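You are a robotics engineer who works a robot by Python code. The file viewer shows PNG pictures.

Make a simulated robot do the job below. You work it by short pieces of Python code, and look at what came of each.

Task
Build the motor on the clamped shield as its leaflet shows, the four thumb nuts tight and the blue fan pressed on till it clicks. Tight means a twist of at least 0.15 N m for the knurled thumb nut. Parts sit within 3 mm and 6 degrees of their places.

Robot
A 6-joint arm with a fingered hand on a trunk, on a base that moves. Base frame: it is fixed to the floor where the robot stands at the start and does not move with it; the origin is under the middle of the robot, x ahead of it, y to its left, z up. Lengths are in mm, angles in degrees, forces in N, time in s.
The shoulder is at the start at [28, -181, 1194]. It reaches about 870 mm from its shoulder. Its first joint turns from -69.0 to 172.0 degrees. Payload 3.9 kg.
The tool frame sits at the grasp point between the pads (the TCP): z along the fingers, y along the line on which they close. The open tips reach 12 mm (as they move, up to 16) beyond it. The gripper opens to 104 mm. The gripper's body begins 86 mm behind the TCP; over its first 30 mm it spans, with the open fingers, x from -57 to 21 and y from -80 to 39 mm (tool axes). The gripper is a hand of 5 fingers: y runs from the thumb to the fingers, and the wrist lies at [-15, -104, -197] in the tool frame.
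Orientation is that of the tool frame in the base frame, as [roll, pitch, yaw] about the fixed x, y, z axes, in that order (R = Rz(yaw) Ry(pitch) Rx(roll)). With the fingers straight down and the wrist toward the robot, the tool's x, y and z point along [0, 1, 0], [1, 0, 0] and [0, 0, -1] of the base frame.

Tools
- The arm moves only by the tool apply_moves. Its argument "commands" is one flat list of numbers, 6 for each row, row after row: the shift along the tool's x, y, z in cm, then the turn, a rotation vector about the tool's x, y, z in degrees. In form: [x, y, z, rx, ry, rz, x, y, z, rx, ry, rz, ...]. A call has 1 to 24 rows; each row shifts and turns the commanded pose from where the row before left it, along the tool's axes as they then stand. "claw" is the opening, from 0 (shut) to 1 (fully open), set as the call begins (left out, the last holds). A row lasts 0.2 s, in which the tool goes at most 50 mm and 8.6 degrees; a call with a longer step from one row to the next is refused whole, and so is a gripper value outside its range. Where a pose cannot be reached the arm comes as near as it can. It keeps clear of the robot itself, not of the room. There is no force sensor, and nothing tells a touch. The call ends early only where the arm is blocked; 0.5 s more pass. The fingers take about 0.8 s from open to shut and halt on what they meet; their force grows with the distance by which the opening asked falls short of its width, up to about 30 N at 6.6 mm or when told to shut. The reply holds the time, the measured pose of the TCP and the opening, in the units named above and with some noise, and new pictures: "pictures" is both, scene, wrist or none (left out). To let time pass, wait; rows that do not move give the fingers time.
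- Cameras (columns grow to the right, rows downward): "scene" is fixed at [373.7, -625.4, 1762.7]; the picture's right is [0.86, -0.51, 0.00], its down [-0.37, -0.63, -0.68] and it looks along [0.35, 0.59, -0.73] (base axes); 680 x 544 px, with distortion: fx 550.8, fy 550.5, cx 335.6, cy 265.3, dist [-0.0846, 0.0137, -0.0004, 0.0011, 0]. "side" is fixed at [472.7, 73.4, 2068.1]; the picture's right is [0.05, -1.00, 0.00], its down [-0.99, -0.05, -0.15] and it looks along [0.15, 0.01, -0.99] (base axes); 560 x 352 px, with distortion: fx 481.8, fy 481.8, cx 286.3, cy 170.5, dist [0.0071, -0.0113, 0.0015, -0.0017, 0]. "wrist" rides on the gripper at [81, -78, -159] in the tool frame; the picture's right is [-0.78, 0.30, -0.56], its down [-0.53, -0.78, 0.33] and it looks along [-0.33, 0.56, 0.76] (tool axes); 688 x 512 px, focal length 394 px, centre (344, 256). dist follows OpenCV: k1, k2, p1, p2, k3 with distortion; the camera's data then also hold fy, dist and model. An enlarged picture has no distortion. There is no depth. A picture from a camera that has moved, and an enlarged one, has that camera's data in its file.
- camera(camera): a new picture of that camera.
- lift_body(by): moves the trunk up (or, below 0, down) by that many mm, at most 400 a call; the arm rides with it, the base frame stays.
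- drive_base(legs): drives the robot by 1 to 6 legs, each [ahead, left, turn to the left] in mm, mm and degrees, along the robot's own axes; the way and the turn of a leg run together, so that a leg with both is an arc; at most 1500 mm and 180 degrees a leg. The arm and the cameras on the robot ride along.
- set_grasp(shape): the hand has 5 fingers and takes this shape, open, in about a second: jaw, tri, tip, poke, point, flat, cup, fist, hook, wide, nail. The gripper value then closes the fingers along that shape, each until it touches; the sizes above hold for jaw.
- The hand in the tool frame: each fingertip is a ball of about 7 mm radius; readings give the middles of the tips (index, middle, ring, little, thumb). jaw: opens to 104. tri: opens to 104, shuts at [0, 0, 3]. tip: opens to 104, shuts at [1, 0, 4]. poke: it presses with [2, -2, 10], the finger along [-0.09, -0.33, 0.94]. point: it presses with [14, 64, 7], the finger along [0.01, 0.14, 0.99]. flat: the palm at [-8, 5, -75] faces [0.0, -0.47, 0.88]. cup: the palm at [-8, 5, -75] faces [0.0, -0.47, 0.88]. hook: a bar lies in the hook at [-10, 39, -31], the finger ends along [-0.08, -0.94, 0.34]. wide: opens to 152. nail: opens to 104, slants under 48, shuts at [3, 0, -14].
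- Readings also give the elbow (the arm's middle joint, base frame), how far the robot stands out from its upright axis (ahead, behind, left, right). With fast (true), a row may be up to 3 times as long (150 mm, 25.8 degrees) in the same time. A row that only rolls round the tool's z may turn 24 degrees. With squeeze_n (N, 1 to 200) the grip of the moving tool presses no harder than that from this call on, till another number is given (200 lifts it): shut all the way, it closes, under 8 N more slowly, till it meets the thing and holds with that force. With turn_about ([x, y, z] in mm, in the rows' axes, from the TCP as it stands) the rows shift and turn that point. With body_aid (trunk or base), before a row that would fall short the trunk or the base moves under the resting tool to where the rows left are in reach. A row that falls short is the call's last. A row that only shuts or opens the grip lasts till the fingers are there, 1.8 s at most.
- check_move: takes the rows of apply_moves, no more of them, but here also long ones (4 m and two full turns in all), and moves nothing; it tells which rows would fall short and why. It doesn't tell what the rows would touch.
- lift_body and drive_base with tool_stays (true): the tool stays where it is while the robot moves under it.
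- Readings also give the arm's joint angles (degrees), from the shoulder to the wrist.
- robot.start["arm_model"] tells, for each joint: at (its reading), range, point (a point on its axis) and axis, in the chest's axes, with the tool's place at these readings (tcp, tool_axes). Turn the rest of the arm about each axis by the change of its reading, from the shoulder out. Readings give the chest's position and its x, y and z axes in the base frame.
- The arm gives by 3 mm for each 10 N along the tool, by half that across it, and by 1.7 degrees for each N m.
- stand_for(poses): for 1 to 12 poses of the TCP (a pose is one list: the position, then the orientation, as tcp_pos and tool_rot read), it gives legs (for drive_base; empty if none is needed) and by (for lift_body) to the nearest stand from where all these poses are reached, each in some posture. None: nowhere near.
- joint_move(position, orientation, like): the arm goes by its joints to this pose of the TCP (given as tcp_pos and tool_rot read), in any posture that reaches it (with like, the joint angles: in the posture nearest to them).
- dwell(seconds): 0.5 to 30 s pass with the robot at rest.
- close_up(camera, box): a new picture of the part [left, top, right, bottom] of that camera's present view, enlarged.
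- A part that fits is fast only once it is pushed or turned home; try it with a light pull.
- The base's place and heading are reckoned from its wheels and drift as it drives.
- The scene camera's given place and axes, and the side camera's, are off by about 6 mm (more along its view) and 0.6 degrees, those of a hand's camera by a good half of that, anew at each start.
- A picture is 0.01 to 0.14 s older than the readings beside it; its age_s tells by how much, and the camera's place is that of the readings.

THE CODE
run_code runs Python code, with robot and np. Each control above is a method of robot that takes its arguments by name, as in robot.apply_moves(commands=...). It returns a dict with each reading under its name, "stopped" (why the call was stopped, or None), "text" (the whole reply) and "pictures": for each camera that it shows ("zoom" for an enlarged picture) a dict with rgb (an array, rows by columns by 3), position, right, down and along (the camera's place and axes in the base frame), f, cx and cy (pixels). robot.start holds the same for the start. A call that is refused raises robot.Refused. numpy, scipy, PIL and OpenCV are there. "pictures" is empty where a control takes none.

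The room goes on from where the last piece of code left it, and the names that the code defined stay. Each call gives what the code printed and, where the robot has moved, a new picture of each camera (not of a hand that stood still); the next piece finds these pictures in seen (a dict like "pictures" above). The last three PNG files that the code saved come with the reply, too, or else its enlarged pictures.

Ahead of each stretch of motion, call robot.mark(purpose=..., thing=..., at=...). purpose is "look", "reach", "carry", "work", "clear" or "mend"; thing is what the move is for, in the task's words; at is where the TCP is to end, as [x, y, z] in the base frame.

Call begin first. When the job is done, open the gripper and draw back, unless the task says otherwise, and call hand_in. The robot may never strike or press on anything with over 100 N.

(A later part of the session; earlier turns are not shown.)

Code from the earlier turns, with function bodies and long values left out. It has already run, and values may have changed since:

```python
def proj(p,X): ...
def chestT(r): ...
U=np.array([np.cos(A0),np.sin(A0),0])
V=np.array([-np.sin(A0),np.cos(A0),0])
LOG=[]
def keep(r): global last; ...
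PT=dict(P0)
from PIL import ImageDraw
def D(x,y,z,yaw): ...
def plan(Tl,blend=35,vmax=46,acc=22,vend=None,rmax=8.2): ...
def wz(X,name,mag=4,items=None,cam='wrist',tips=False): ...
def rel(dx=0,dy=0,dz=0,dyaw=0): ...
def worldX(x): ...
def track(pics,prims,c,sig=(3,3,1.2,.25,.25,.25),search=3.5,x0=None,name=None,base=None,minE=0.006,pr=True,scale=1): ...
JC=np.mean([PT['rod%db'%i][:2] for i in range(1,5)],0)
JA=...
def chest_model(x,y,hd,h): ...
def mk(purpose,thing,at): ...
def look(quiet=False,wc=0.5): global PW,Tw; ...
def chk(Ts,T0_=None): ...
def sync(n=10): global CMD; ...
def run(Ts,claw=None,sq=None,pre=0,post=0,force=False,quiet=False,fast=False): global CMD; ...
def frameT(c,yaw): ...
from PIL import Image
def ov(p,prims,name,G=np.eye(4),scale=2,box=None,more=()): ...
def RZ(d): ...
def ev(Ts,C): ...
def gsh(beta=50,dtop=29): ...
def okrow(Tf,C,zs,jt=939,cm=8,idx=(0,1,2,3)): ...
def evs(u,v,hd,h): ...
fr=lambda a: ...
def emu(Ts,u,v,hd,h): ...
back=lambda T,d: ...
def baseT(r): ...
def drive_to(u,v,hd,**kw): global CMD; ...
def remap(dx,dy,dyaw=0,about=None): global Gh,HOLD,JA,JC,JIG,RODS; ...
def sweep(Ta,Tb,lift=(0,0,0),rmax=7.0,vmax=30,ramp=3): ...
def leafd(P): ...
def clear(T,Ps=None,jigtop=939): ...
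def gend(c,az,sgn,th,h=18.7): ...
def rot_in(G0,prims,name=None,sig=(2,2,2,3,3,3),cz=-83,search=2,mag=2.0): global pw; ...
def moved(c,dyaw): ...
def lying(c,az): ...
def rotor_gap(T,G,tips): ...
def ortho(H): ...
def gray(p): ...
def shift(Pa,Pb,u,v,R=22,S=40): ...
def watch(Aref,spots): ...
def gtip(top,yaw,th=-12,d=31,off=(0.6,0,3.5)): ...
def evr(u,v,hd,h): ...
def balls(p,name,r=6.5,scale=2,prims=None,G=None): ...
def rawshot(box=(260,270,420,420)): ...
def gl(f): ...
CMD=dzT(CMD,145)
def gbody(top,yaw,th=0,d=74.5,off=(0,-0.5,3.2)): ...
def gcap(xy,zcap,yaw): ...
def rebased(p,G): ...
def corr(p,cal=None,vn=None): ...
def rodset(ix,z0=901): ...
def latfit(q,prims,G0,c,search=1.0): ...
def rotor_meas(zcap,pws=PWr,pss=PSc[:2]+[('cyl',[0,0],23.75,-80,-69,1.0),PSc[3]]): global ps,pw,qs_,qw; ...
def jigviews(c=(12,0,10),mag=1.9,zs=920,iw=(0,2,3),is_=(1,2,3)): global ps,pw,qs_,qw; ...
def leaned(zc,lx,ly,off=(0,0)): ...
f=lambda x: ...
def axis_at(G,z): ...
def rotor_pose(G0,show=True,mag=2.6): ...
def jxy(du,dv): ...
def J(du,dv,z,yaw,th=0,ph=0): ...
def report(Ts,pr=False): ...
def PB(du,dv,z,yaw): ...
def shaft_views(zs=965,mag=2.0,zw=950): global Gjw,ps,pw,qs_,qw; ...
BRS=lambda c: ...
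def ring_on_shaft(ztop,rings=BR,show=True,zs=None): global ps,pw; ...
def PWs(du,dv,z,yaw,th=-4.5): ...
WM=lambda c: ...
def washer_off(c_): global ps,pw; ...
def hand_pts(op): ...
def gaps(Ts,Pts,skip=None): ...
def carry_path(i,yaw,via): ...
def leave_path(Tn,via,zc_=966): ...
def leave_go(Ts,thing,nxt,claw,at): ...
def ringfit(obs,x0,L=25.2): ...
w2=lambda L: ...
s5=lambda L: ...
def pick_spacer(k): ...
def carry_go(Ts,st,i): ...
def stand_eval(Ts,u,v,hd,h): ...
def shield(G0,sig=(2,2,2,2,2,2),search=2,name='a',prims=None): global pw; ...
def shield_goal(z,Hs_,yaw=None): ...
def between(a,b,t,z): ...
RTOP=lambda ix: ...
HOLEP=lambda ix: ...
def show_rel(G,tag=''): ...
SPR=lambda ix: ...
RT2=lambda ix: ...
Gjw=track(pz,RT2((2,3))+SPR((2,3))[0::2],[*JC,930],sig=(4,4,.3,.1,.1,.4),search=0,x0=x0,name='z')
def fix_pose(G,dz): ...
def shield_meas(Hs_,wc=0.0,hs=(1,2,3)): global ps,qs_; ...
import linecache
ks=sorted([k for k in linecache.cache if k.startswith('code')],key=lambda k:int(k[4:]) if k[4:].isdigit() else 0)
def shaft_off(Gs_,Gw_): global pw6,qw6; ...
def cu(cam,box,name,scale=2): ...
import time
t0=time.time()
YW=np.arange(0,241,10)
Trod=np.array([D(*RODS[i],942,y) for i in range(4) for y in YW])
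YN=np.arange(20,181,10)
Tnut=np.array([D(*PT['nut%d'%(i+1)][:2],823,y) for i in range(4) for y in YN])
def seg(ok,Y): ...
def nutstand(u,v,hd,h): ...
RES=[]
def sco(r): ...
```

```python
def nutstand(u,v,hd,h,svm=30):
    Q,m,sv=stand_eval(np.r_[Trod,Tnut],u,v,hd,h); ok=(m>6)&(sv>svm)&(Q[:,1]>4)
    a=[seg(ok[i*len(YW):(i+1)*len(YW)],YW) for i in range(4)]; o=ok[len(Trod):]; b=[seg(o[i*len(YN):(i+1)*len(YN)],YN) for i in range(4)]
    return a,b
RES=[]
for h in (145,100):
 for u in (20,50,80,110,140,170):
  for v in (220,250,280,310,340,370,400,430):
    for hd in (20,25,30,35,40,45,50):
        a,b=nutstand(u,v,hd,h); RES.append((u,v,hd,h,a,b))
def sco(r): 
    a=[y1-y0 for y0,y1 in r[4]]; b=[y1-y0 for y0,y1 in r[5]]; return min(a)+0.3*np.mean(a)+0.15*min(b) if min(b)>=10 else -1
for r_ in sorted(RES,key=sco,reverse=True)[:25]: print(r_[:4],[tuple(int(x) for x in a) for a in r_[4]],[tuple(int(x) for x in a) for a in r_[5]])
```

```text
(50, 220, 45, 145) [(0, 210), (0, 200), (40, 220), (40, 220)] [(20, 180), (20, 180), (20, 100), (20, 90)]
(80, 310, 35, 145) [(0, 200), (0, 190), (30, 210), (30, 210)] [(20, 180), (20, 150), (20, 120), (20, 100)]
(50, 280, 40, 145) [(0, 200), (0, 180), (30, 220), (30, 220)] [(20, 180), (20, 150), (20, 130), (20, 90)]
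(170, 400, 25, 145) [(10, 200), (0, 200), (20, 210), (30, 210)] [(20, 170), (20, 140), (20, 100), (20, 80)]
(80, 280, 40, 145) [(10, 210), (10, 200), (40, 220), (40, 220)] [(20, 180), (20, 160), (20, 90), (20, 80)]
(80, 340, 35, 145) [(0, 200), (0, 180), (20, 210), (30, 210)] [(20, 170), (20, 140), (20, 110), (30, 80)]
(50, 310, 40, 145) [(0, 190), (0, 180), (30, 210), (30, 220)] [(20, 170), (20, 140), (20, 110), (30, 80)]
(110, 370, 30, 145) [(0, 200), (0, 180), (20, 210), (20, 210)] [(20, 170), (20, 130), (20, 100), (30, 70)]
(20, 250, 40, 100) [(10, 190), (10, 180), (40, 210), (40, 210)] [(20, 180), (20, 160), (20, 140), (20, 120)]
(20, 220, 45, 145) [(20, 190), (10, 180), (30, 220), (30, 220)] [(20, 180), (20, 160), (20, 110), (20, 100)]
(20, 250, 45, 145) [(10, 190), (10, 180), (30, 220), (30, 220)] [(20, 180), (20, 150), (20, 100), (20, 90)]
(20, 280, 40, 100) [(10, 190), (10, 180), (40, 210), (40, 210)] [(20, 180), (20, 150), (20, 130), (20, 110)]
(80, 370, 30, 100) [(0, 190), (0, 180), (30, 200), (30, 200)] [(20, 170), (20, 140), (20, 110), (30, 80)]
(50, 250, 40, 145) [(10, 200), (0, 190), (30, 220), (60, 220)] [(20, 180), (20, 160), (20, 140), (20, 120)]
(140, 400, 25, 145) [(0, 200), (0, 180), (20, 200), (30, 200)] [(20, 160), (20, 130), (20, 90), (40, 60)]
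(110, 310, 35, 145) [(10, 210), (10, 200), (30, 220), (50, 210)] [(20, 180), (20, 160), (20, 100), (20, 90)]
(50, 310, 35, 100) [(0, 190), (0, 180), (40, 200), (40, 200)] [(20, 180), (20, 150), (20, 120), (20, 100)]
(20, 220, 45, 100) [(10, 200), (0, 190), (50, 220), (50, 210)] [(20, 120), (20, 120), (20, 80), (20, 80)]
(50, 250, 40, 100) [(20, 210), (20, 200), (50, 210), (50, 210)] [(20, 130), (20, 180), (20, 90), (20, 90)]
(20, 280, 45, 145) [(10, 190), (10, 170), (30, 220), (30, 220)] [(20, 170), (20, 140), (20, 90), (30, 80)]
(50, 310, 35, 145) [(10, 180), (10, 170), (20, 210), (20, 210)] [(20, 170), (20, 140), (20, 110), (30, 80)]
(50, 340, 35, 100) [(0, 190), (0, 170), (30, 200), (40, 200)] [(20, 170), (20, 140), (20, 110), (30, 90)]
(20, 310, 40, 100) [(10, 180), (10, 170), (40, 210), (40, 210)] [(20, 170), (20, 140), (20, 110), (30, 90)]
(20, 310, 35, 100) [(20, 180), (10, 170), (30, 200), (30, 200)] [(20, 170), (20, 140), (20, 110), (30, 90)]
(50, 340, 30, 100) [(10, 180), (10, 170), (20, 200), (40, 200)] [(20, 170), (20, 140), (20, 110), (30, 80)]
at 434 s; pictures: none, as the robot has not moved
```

```python
def emu_full(Ts,u,v,hd,h):
    B=u*U[:2]+v*V[:2]; M=chestT(last)@np.linalg.inv(chest_model(B[0],B[1],hd,h)); return chk([M@T for T in Ts])['text']
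for st in [(80,310,35,145),(85,320,35,145),(70,300,37,145)]:
    print(st)
    for i in range(4):
        up=[D(*RODS[i],975,120)]+[D(*RODS[i],942,y) for y in range(120,231,10)]
        dn=[D(*RODS[i],975,120)]+[D(*RODS[i],942,y) for y in range(120,-11,-10)]
        print('  rod',i,emu(up,*st)[:150],'|',emu(dn,*st)[:150])
    for i in range(4):
        n=PT['nut%d'%(i+1)]; print('  nut',i+1,[ (y,emu([D(*RODS[1],975,90),D(n[0],n[1],900,y),D(n[0],n[1],823,y)],*st)[:12]) for y in (40,70,100,130)])
Q,m,sv=stand_eval([D(*RODS[2],942,y) for y in range(20,221,20)],80,310,35,145); print(np.c_[Q,m,sv].round())
Q,m,sv=stand_eval([D(*RODS[0],942,y) for y in range(0,221,20)],80,310,35,145); print(np.c_[Q,m,sv].round())
```

```text
(80, 310, 35, 145)
  rod 0 would fall short: row 12, 13 (row 12: the arm is stretched; short by 1.0 mm and 4.0 degrees; the last pose is in reach with the trunk moved by -100.0  | every row is in reach
  rod 1 would fall short: row 11, 12, 13 (row 11: the arm is stretched; short by 1.0 mm and 9.0 degrees; the last pose is in reach with the trunk moved by -20 | every row is in reach
  rod 2 would fall short: row 13 (row 13: joint 5 at its end (1 is at the shoulder); short by 2.0 mm and 3.0 degrees; another posture of the arm reaches the l | would fall short: row 14, 15 (row 14: joint 5 at its end (1 is at the shoulder); short by 2.0 mm and 6.0 degrees; the last pose is in reach with the t
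  rod 3 would fall short: row 13 (row 13: joint 5 at its end (1 is at the shoulder); short by 2.0 mm and 3.0 degrees; another posture of the arm reaches the l | would fall short: row 14, 15 (row 14: joint 5 at its end (1 is at the shoulder); short by 1.0 mm and 10.0 degrees; no clear posture reaches the last p
  nut 1 [(40, 'every row is'), (70, 'every row is'), (100, 'would fall s'), (130, 'would fall s')]
  nut 2 [(40, 'every row is'), (70, 'every row is'), (100, 'every row is'), (130, 'every row is')]
  nut 3 [(40, 'every row is'), (70, 'every row is'), (100, 'every row is'), (130, 'every row is')]
  nut 4 [(40, 'every row is'), (70, 'every row is'), (100, 'every row is'), (130, 'would fall s')]
(85, 320, 35, 145)
  rod 0 would fall short: row 13 (row 13: the arm is stretched; short by 2.0 mm and 11.0 degrees; the last pose is in reach with the trunk moved by -50.0 mm;  | every row is in reach
  rod 1 would fall short: row 11, 12, 13 (row 11: the arm is stretched; short by 1.0 mm and 8.0 degrees; the last pose is in reach with the trunk moved by -20 | every row is in reach
  rod 2 would fall short: row 13 (row 13: joint 5 at its end (1 is at the shoulder); short by 2.0 mm and 3.0 degrees; another posture of the arm reaches the l | would fall short: row 14, 15 (row 14: joint 5 at its end (1 is at the shoulder); short by 2.0 mm and 7.0 degrees; the last pose is in reach with the t
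  rod 3 would fall short: row 13 (row 13: joint 5 at its end (1 is at the shoulder); short by 2.0 mm and 3.0 degrees; another posture of the arm reaches the l | would fall short: row 14, 15 (row 14: joint 5 at its end (1 is at the shoulder); short by 2.0 mm and 10.0 degrees; no clear posture reaches the last p
  nut 1 [(40, 'every row is'), (70, 'every row is'), (100, 'would fall s'), (130, 'would fall s')]
  nut 2 [(40, 'every row is'), (70, 'every row is'), (100, 'every row is'), (130, 'every row is')]
  nut 3 [(40, 'every row is'), (70, 'every row is'), (100, 'every row is'), (130, 'every row is')]
  nut 4 [(40, 'every row is'), (70, 'every row is'), (100, 'every row is'), (130, 'would fall s')]
(70, 300, 37, 145)
  rod 0 would fall short: row 12, 13 (row 12: the arm is stretched; short by 2.0 mm and 5.0 degrees; the last pose is in reach with the trunk moved by -100.0  | every row is in reach
  rod 1 would fall short: row 11, 12, 13 (row 11: the arm is stretched; short by 2.0 mm and 10.0 degrees; the last pose is in reach with the trunk moved by -2 | every row is in reach
  rod 2 every row is in reach | would fall short: row 14, 15 (row 14: joint 5 at its end (1 is at the shoulder); short by 1.0 mm and 9.0 degrees; the last pose is in reach with the t
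  rod 3 every row is in reach | would fall short: row 14, 15 (row 14: joint 5 at its end (1 is at the shoulder); short by 3.0 mm and 10.0 degrees; no clear posture reaches the last p
  nut 1 [(40, 'every row is'), (70, 'every row is'), (100, 'would fall s'), (130, 'would fall s')]
  nut 2 [(40, 'every row is'), (70, 'every row is'), (100, 'every row is'), (130, 'every row is')]
  nut 3 [(40, 'every row is'), (70, 'every row is'), (100, 'every row is'), (130, 'every row is')]
  nut 4 [(40, 'every row is'), (70, 'every row is'), (100, 'every row is'), (130, 'would fall s')]
[[  20.   15.    0.   84.  -23. -110.   92.    5.  100.]
 [  13.   18.    0.   94.  -20. -101.   77.   14.   95.]
 [   7.   23.    0.  101.  -11.  -92.   64.   23.   86.]
 [   0.   31.    0.  107.    3.  -82.   52.   33.   76.]
 [  -6.   41.    0.  109.   18.  -70.   40.   35.   67.]
 [ -10.   51.    0.  108.   36.  -58.   23.   36.   60.]
 [  -9.   57.    0.  105.   58.  -53.   -4.   39.   56.]
 [  -1.   57.    0.   97.   77.  -61.  -34.   47.   58.]
 [   9.   52.    0.   87.   83.  -78.  -59.   37.   61.]
 [  21.   46.    0.   76.   80.  -96.  -80.   19.   60.]
 [  32.   40.    0.   65.   71. -112. -100.    3.   52.]]
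[[  48.    6.    0.   40.  -29. -106.  116.    9.   54.]
 [  39.    6.    0.   56.  -32. -101.   96.   14.   81.]
 [  31.    7.    0.   69.  -31.  -94.   78.   21.   98.]
 [  25.    9.    0.   79.  -24.  -86.   60.   29.  105.]
 [  21.   13.    0.   86.  -12.  -80.   42.   35.  104.]
 [  18.   19.    0.   91.    4.  -75.   25.   40.  100.]
 [  17.   25.    0.   92.   22.  -72.    6.   43.   96.]
 [  19.   31.    0.   89.   40.  -72.  -16.   43.   93.]
 [  24.   33.    0.   81.   54.  -78.  -39.   37.   81.]
 [  33.   32.    0.   68.   61.  -88.  -63.   27.   66.]
 [  45.   29.    0.   50.   57.  -99.  -87.   16.   41.]
 [  57.   25.    0.   31.   47. -106. -112.  -99.    4.]]
at 434 s; pictures: scene, wrist, side
```

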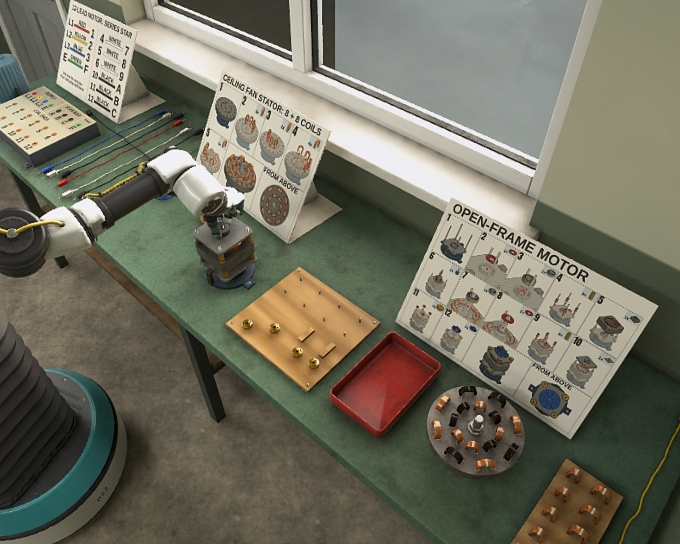

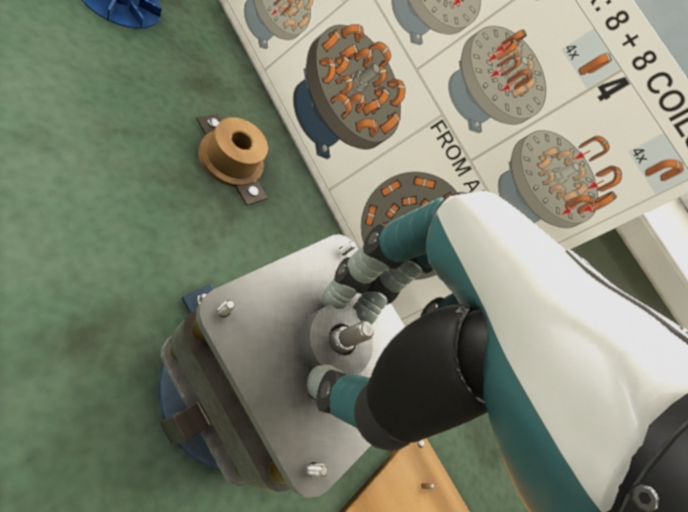

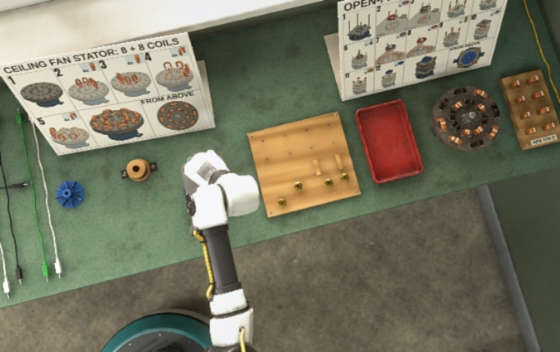

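```python
look(wc=0)
pa=wz(worldX([0,0,-25]),'a',2.2); pb=wz(worldX([0,0,-25]),'b',6,cam='scene')
def grid_on(p,name,xpl,scale=2):
    im=Image.fromarray(p['rgb']); im=im.resize((im.width*scale,im.height*scale),Image.BICUBIC); d=ImageDraw.Draw(im); q=corr(p)
    for y in range(-60,61,10):
        uv=proj(q,np.array([worldX([xpl,y,z]) for z in (10,-50)]))*scale; d.line(uv.ravel().tolist(),fill='yellow'); d.text(uv[0].tolist(),str(y),fill='red')
    for z in range(-50,11,10):
        uv=proj(q,np.array([worldX([xpl,y,z]) for y in (-60,60)]))*scale; d.line(uv.ravel().tolist(),fill='cyan'); d.text(uv[1].tolist(),str(z),fill='red')
    im.save(name+'.png')
grid_on(pa,'a',15); grid_on(pb,'b',-17)
```

```text
read-cmd [-0.6 -0.5  4.3] rot [ 0.25 -0.05 -0.01]
at 434 s; pictures: a.png, b.png
```

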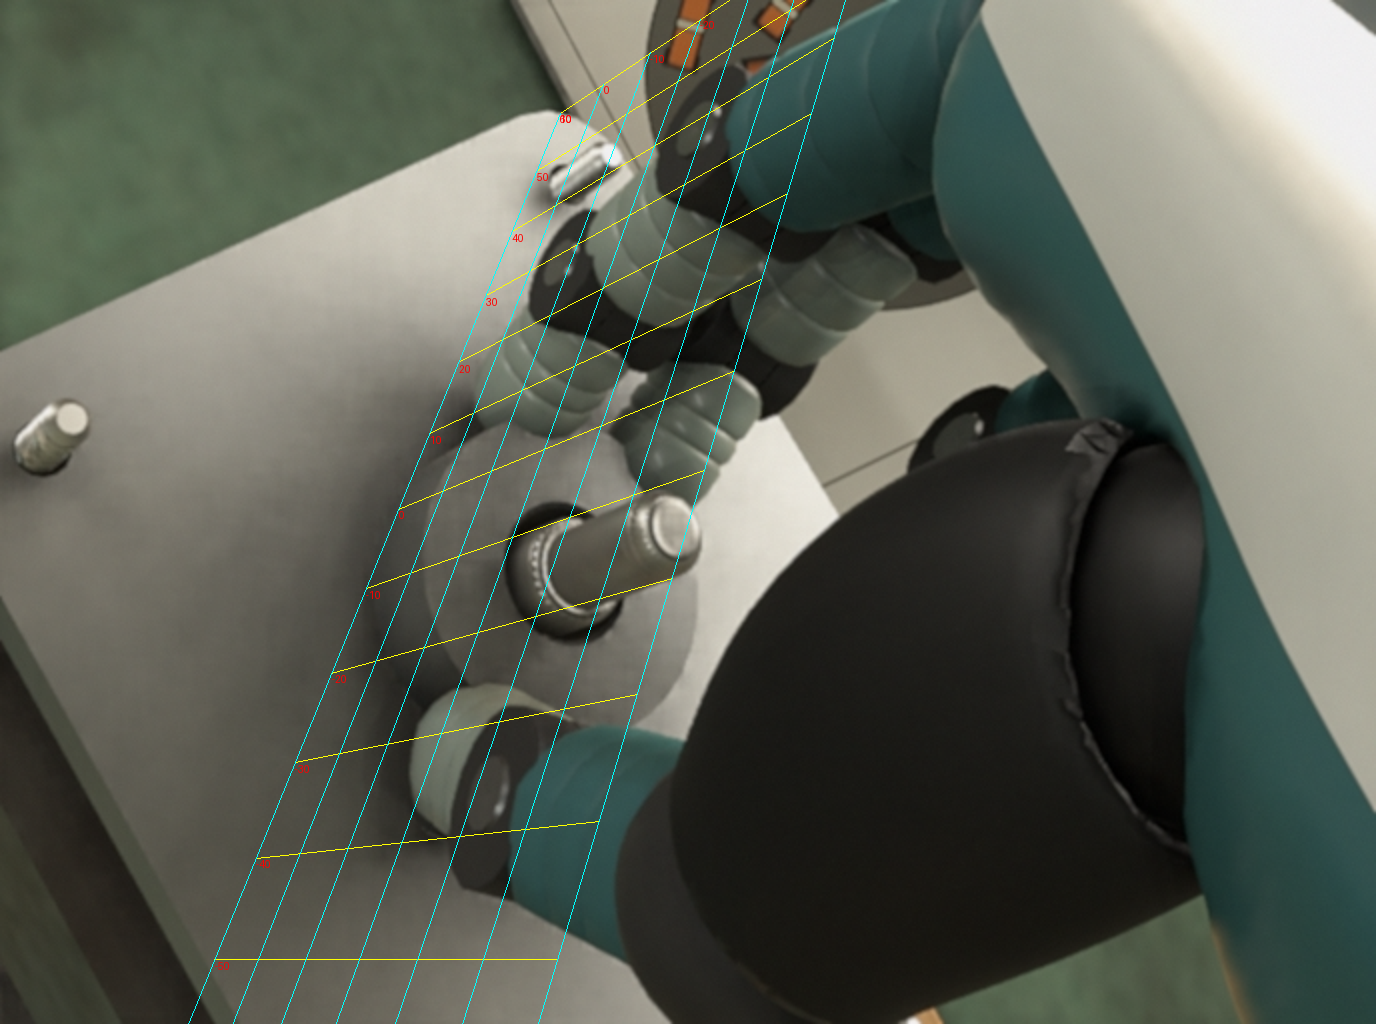

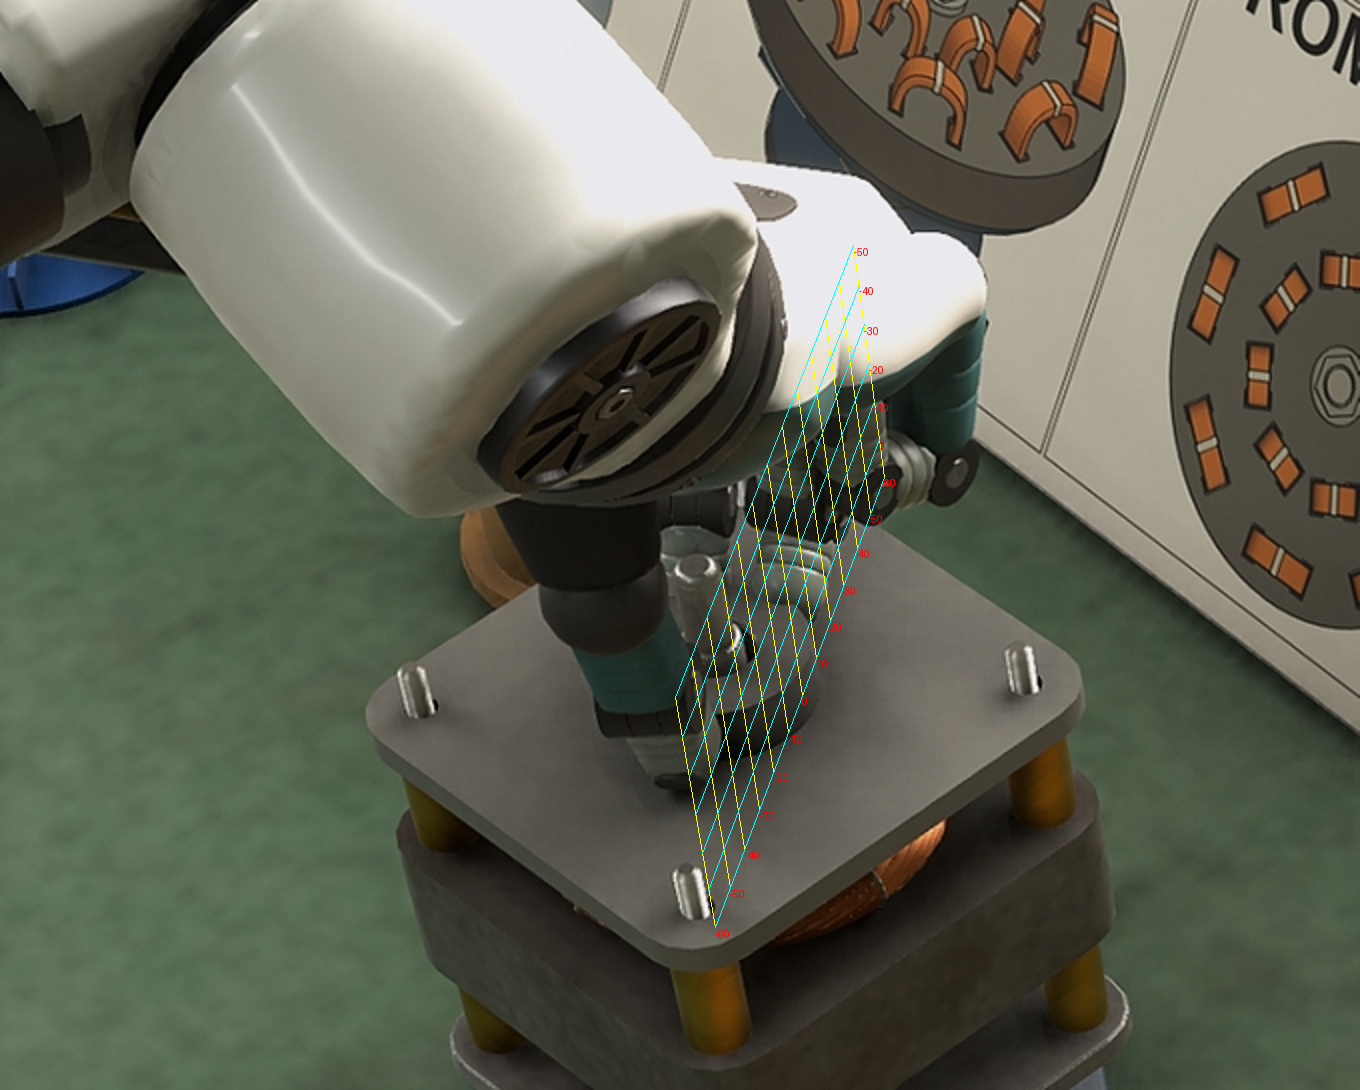

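```python
seenw={}
for l in LOG:
    if l.get('shape')=='tri' and 'fingertips' in l: seenw[round(l['gripper_width'])]=(l['gripper_width'],[l['fingertips'][i] for i in (0,1,4)])
for k in sorted(seenw): print(seenw[k])
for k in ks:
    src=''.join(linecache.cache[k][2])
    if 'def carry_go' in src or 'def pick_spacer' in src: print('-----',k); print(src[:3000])
```

```text
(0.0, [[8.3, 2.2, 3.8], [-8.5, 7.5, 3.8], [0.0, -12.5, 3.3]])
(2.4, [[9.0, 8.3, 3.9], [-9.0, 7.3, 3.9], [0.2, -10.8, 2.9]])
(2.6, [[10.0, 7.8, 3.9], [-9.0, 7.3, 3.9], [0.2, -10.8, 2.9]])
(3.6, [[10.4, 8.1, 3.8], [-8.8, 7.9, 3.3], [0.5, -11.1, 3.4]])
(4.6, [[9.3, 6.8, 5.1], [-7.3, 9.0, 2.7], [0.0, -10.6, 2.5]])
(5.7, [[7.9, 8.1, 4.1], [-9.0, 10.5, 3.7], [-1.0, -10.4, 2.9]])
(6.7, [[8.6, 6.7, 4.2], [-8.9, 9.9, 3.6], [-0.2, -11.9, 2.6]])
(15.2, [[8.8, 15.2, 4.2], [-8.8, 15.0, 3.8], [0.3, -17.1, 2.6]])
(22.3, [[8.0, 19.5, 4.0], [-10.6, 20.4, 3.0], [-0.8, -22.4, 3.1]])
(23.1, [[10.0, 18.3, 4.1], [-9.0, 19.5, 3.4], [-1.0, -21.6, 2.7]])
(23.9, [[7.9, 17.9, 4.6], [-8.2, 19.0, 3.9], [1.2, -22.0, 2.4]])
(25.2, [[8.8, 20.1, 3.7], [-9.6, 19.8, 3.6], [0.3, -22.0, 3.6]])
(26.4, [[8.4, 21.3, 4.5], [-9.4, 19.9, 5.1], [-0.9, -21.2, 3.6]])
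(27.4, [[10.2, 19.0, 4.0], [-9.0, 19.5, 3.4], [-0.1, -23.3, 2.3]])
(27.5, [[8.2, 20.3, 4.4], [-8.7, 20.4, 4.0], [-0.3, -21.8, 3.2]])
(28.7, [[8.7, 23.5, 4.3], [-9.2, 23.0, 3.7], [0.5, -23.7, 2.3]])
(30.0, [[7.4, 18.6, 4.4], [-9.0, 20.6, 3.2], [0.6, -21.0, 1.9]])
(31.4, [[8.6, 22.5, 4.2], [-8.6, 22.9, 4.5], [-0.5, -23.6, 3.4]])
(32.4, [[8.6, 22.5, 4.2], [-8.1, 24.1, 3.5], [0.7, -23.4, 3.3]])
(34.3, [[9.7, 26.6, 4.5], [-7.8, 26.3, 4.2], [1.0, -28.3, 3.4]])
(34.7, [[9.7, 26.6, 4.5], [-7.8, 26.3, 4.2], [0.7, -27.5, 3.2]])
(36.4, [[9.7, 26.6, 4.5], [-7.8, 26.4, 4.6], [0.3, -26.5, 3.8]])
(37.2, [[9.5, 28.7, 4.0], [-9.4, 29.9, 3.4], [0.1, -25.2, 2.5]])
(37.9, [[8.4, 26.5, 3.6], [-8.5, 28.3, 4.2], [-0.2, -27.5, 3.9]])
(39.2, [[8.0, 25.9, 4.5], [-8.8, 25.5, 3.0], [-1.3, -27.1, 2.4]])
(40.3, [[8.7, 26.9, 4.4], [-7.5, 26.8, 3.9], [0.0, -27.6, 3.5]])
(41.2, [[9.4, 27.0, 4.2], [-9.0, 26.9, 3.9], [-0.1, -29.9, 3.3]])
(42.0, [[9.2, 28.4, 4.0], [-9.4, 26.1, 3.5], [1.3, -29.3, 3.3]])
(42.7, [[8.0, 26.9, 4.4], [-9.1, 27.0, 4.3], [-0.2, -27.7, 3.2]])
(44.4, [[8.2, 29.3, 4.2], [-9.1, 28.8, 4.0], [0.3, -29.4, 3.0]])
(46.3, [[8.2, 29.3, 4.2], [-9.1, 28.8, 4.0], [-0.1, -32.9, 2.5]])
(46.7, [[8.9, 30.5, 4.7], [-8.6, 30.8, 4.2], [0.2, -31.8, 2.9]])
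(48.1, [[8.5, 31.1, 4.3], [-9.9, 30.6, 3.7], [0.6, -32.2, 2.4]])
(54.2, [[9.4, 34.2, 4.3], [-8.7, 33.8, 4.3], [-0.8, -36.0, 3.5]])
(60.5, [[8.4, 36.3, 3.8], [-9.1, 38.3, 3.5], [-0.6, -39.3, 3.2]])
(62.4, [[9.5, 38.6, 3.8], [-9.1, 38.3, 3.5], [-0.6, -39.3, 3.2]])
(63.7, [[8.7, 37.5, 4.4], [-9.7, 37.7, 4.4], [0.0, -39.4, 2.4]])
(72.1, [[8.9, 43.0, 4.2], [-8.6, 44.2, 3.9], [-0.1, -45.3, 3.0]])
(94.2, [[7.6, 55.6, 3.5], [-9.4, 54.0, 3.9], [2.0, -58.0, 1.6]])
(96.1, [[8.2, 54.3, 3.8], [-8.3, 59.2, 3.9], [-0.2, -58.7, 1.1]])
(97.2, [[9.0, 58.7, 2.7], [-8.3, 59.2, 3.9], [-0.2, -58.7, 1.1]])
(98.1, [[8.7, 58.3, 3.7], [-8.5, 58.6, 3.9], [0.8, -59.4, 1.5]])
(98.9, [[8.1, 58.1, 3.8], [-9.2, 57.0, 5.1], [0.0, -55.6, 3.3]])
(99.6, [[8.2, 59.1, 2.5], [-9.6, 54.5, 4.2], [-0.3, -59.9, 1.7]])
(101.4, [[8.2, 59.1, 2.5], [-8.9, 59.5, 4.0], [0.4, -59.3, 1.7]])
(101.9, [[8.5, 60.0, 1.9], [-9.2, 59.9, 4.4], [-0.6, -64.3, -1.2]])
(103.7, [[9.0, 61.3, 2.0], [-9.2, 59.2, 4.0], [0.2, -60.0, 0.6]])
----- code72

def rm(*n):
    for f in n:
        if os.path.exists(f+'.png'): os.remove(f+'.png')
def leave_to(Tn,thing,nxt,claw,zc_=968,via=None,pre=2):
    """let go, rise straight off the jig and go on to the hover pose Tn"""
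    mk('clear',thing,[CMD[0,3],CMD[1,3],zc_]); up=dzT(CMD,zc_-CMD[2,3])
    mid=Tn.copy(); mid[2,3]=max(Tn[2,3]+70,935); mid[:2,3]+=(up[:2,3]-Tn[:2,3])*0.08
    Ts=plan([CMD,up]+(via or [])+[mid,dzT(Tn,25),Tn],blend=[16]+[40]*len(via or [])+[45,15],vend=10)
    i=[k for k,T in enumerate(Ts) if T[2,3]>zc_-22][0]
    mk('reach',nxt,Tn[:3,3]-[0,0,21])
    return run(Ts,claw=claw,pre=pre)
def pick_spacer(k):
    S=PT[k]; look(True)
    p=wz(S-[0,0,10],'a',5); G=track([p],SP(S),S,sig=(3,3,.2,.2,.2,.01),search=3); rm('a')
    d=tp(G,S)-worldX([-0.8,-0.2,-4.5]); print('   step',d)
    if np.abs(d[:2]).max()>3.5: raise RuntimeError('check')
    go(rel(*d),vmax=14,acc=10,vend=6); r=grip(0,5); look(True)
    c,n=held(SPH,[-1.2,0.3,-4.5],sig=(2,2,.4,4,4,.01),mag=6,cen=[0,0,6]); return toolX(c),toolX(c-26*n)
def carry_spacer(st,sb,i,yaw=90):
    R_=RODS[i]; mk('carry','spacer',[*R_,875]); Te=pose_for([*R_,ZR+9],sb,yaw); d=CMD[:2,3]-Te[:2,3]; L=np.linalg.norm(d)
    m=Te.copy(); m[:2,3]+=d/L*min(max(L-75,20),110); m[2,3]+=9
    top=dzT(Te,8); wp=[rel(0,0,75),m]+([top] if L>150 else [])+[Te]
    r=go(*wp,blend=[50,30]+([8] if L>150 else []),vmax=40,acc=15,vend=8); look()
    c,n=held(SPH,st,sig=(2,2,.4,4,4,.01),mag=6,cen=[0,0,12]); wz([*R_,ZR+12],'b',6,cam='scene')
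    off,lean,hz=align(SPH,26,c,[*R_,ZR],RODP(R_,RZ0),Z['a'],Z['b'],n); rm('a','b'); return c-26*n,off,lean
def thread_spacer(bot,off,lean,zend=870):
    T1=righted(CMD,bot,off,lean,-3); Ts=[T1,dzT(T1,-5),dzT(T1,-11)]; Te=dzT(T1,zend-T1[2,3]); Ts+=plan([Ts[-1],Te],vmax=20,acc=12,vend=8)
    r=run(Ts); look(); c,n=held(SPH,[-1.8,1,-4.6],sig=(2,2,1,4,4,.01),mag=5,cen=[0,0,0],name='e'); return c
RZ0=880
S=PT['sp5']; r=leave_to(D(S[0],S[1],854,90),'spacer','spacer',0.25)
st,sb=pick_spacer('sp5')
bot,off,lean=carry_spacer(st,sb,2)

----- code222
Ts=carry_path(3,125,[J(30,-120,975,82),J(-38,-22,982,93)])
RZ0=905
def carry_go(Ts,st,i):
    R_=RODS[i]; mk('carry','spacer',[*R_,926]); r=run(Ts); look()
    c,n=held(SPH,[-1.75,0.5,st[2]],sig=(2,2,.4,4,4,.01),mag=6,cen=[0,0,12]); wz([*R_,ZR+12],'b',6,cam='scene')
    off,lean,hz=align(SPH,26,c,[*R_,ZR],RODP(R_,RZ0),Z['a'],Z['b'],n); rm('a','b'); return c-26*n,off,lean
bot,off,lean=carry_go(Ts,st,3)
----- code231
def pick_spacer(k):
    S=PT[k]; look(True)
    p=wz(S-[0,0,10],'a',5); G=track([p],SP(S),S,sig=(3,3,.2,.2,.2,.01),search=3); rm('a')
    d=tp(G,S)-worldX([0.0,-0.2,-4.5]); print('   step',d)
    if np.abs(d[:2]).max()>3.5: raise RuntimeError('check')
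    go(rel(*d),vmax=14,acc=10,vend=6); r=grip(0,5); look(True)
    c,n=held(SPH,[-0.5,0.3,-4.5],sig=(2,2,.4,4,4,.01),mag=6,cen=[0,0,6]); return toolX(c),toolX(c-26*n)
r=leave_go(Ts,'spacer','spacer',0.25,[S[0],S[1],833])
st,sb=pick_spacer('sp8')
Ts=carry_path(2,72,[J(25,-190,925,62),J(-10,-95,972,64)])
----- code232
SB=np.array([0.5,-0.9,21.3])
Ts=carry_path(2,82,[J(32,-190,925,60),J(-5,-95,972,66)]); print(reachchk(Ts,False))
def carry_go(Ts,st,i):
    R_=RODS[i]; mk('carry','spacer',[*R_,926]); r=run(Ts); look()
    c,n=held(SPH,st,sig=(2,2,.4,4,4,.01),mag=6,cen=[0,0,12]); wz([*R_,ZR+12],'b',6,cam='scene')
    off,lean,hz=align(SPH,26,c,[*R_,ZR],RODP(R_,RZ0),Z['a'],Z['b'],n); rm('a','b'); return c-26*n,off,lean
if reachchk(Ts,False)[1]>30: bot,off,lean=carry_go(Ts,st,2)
at 434 s; pictures: none, as the robot has not moved
```

```python
ST=(80,310,35)
Tup=rel(0,0,52)
mk('clear','top shield',Tup[:3,3])
r=run([rel(0,0,2.5),rel(0,0,4.8)])
r=run(plan([CMD,Tup],vmax=24,acc=10),claw=0.37,pre=2)
look(); pa=wz([*JC,935],'a',1.6); pb=wz([*JC,930],'b',6,cam='scene')
```

```text
t 434.6 n 2 pos [612.5, 252.5, 941.6] rot [177.9, -2.8, 140.6] w 22.3 dev [-1.2 -1.  -0.2] m 53 sv 48
t 436.8 n 6 pos [614.9, 254.1, 989.5] rot [177.9, -2.7, 140.6] w 38.9 dev [1.2 0.6 0.5] m 51 sv 46
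   read-cmd [0.1 0.6 0.6] rot [ 0.2   0.09 -0.02]
at 437 s; pictures: scene, wrist, side, a.png, b.png
```

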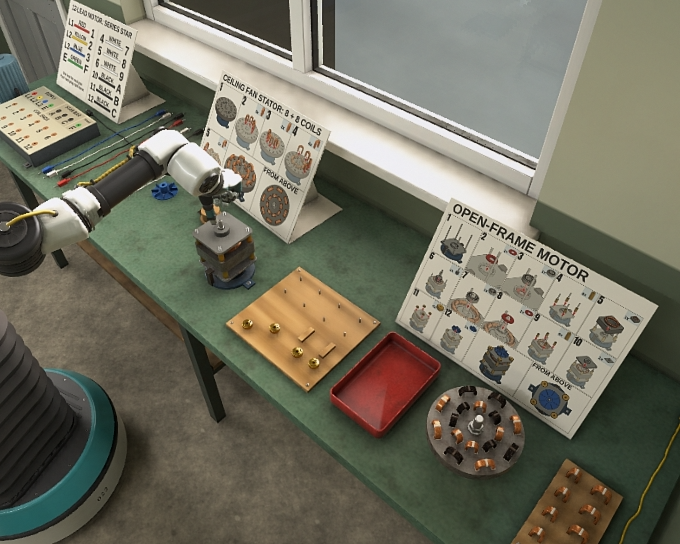

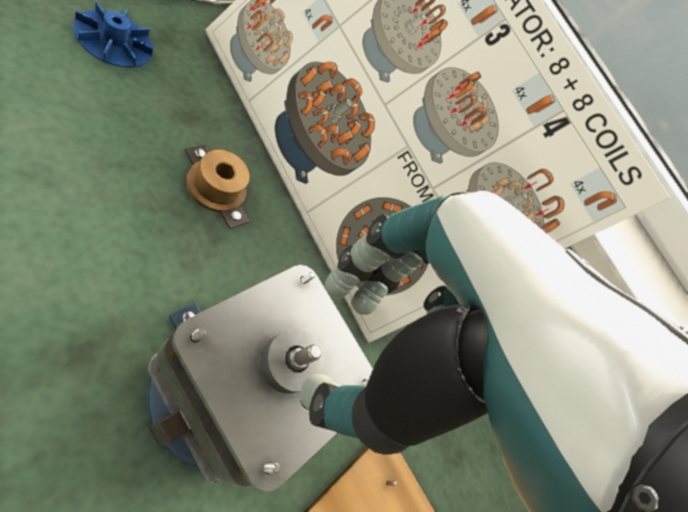

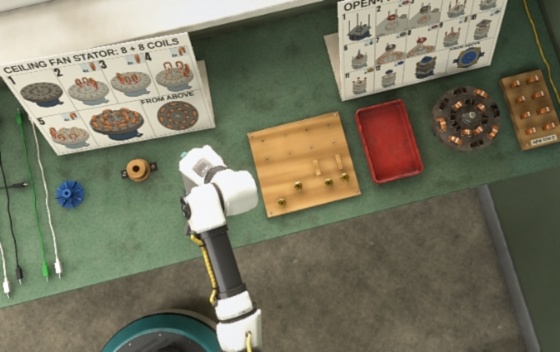

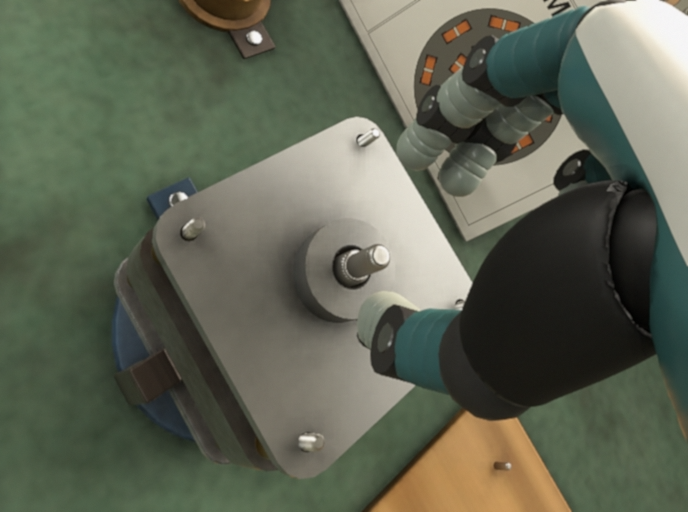

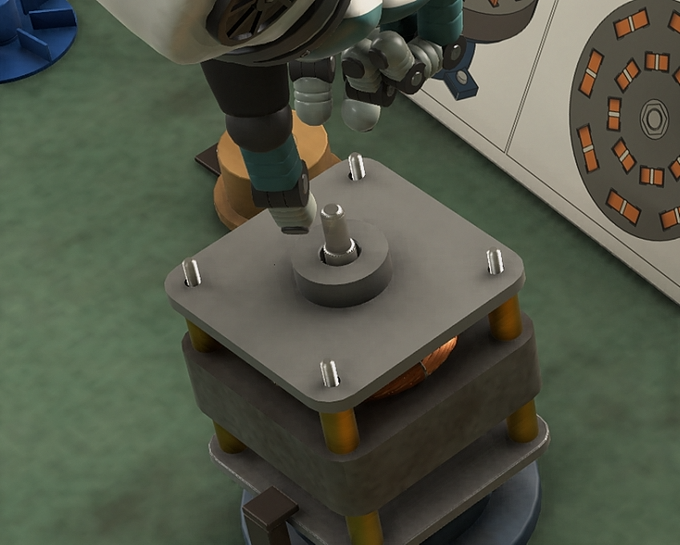

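```python
ZP=929.5
def PLATE(hw=51.0,z=0,sides=(0,1,2,3),L=39):
    E=[([hw,-L,z],[hw,L,z]),([-L,-hw,z],[L,-hw,z]),([-hw,-L,z],[-hw,L,z]),([-L,hw,z],[L,hw,z])]
    return [('seg',*E[i]) for i in sides]
RL=[(40,40),(40,-40),(-40,-40),(-40,40)]
def RODL(ix,z0=1.5,z1=8.0): return sum([[('cyl',RL[i],2.45,z0,z1,0.4)] for i in ix],[])
BOSS=[('circ',[0,0,11.5],17.95),('circ',[0,0,11.5],7.85)]
SHAFT=[('cyl',[0,0],4.35,18,30.5,0.7)]
Gp0=frameT([*JC,ZP],JA)
qb=rebased(pb,np.eye(4))
Gr_s=track([qb],RODL((0,1,2,3)),Gp0[:3,3],base=Gp0,sig=(1,1,.01,.01,.01,.5),search=0.5); show_rel(Gr_s,'scene rods')
for hw in (50.5,51,51.5):
    Gp_s=track([qb],PLATE(hw)+BOSS[:1],Gp0[:3,3],base=Gp0,sig=(1,1,1,.01,.01,.5),search=1); show_rel(Gp_s,'scene plate %.1f'%hw)
ov(qb,PLATE()+BOSS,'b',Gp_s,more=[(RODL((0,1,2,3))+SHAFT,Gr_s,'red')])
Gw0=Gjw@Gp0
Gr_w=track([pa],RODL((0,2,3))+SHAFT,Gw0[:3,3],base=Gw0,sig=(2,2,1,.3,.3,.5),search=2); show_rel(Gr_w,'wrist rods')
for hw in (50.5,51,51.5):
    Gp_w=track([pa],PLATE(hw)+BOSS,Gw0[:3,3],base=Gw0,sig=(2,2,2,.3,.3,.5),search=2); show_rel(Gp_w,'wrist plate %.1f'%hw)
ov(pa,PLATE()+BOSS,'a',Gp_w,more=[(RODL((0,1,2,3))+SHAFT,Gr_w,'red')])
```

```text
fit [-0.64  0.01  0.   -0.   -0.   -0.15] sd [0.28 0.91 0.01 0.01 0.01 0.14] pts 18 / 128 mad 0.534
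scene rods centre [ -0.64   0.01 929.5 ] lean [-0.  0.] yaw -0.15 holes [[-0.5, -0.1], [-0.7, -0.1], [-0.8, 0.1], [-0.6, 0.1]]
   fit [-0.76 -1.11  1.73  0.   -0.    0.33] sd [0.21 0.67 0.62 0.01 0.01 0.22] pts 105 / 348 mad 0.279
scene plate 50.5 centre [ -0.76  -1.11 931.23] lean [-0. -0.] yaw 0.33 holes [[-1.0, -1.0], [-0.6, -0.8], [-0.5, -1.3], [-0.9, -1.4]]
   fit [-0.49  0.02  0.57 -0.   -0.    0.48] sd [0.19 0.61 0.58 0.01 0.01 0.16] pts 233 / 348 mad 0.114
scene plate 51.0 centre [ -0.49   0.02 930.07] lean [-0.  0.] yaw 0.48 holes [[-0.9, 0.2], [-0.3, 0.4], [-0.1, -0.2], [-0.7, -0.4]]
   fit [ 0.01  1.79 -0.93 -0.    0.    0.46] sd [0.2  0.64 0.61 0.01 0.01 0.19] pts 160 / 348 mad 0.181
scene plate 51.5 centre [  0.01   1.79 928.57] lean [0. 0.] yaw 0.46 holes [[-0.4, 2.0], [0.2, 2.2], [0.4, 1.6], [-0.2, 1.4]]
   fit [-0.59  0.2   0.    0.28  0.02  0.7 ] sd [0.22 0.11 1.   0.28 0.3  0.19] pts 40 / 130 mad 0.302
wrist rods centre [  0.05   0.74 929.5 ] lean [ 0.02 -0.26] yaw 1.37 holes [[-1.1, 1.4], [0.7, 2.0], [1.2, 0.1], [-0.6, -0.4]]
   fit [-1.33 -0.31  2.27  0.18 -0.04  0.3 ] sd [0.14 0.07 0.28 0.21 0.18 0.16] pts 287 / 409 mad 0.094
wrist plate 50.5 centre [ -0.69   0.23 931.77] lean [-0.03 -0.16] yaw 0.97 holes [[-1.5, 0.7], [-0.2, 1.1], [0.2, -0.2], [-1.1, -0.6]]
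   fit [-0.32 -0.18  0.23  0.15 -0.07  0.3 ] sd [0.14 0.07 0.28 0.21 0.18 0.16] pts 295 / 409 mad 0.077
wrist plate 51.0 centre [  0.32   0.36 929.73] lean [-0.07 -0.13] yaw 0.96 holes [[-0.5, 0.8], [0.8, 1.2], [1.2, -0.1], [-0.1, -0.5]]
   fit [ 0.69 -0.04 -1.83  0.13 -0.09  0.28] sd [0.14 0.07 0.29 0.21 0.18 0.16] pts 274 / 409 mad 0.083
wrist plate 51.5 centre [  1.34   0.49 927.66] lean [-0.09 -0.11] yaw 0.94 holes [[0.5, 0.9], [1.8, 1.3], [2.2, 0.1], [0.9, -0.3]]
at 437 s; pictures: b.png, a.png
```

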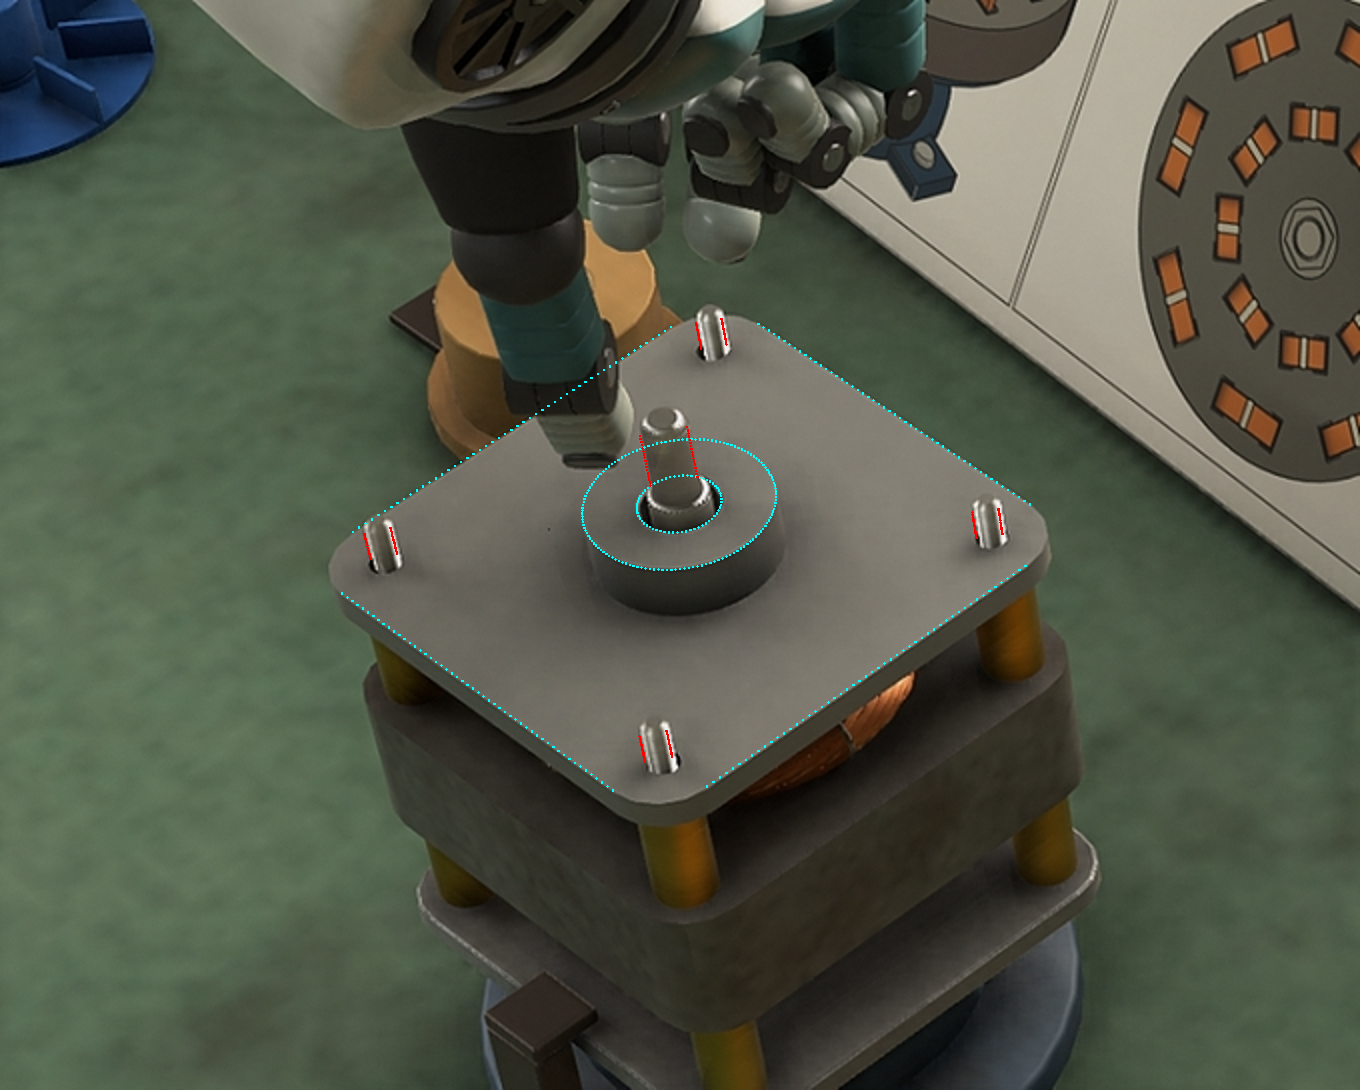

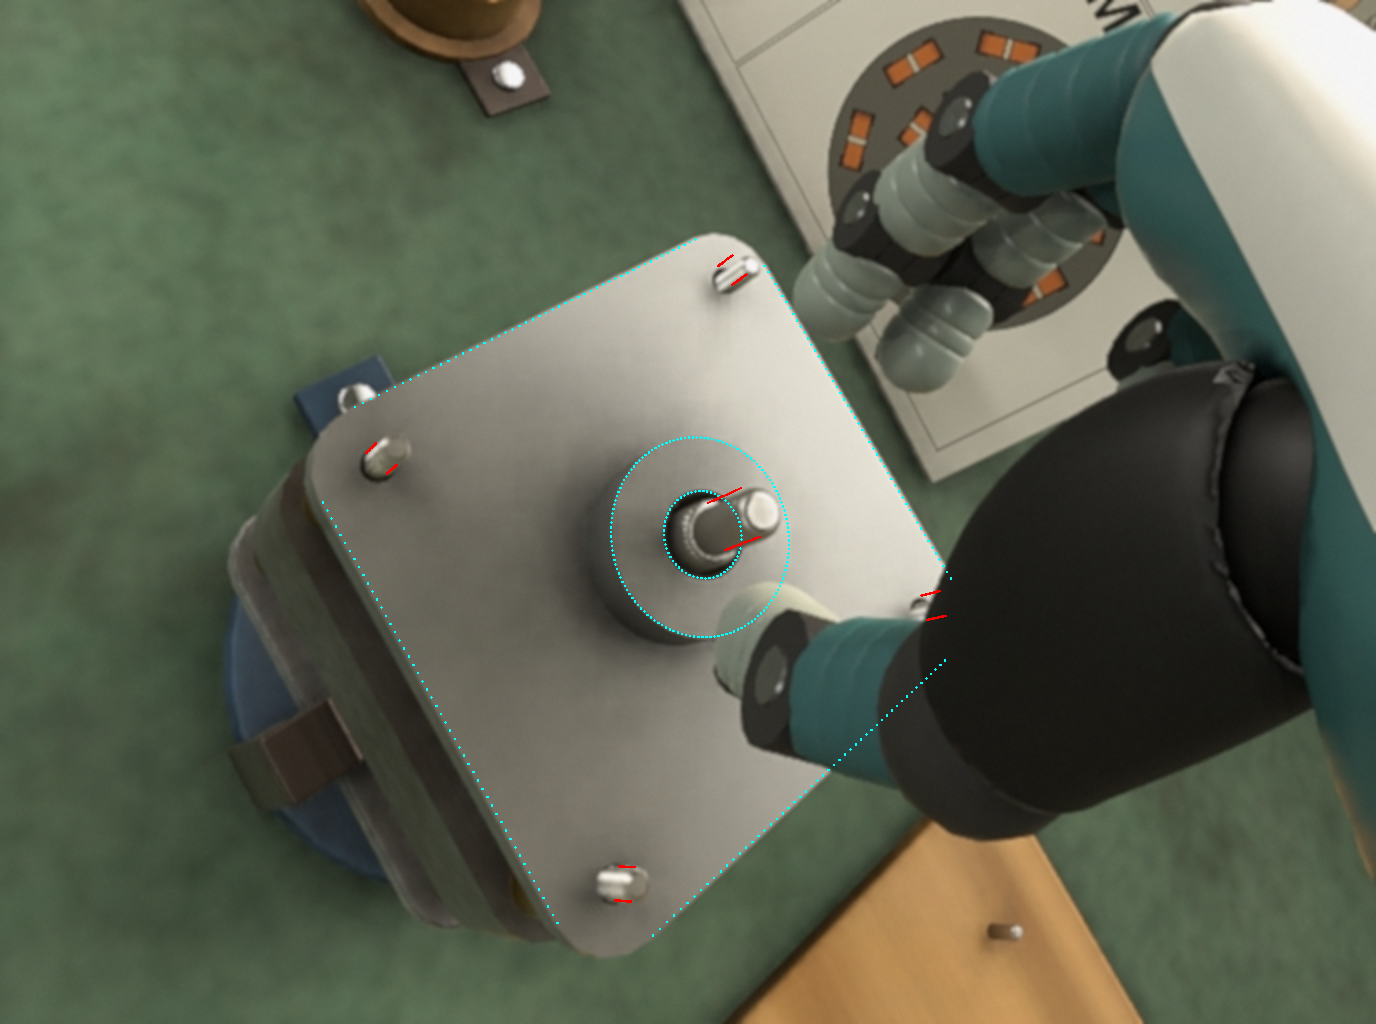

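```python
ZP=929.7; TOP=PLATE()+BOSS
Gplate0=Gp_w.copy()
mk('reach','thumb nut',PT['nut1'])
r=drive_to(*ST); sync(); look()
pa=wz([*JC,935],'a',1.5)
G0=frameT([JC[0]-3,JC[1]+2.5,ZP],JA+0.9)
Gp_w=track([pa],TOP,G0[:3,3],base=G0,sig=(4,4,1.5,.3,.3,1),search=6); show_rel(Gp_w,'wrist plate')
ov(pa,TOP,'a',Gp_w,more=[(RODL((0,1,2,3))+SHAFT,Gp_w@RZ(-0.4),'red')])
```

```text
[-33.731012638665504, -170.87582327338478, 0.6000000000000014]
None 439.2 [-15.7, 323.0, 35.0] [683.7, 103.9, 988.4] [177.8, -2.8, 141.3]
   sync [ 1.21  1.05 -0.16]
   read-cmd [-0.1 -0.4 -0.4] rot [0.37 0.09 0.05]
   fit [ 1.04 -0.29  0.79 -0.05 -0.07  0.06] sd [0.08 0.26 0.35 0.17 0.17 0.17] pts 299 / 391 mad 0.07
wrist plate centre [ -1.96   2.21 930.49] lean [-0.07  0.05] yaw 0.96 holes [[-2.8, 2.6], [-1.5, 3.0], [-1.1, 1.8], [-2.4, 1.4]]
at 439 s; pictures: scene, wrist, side, a.png
```

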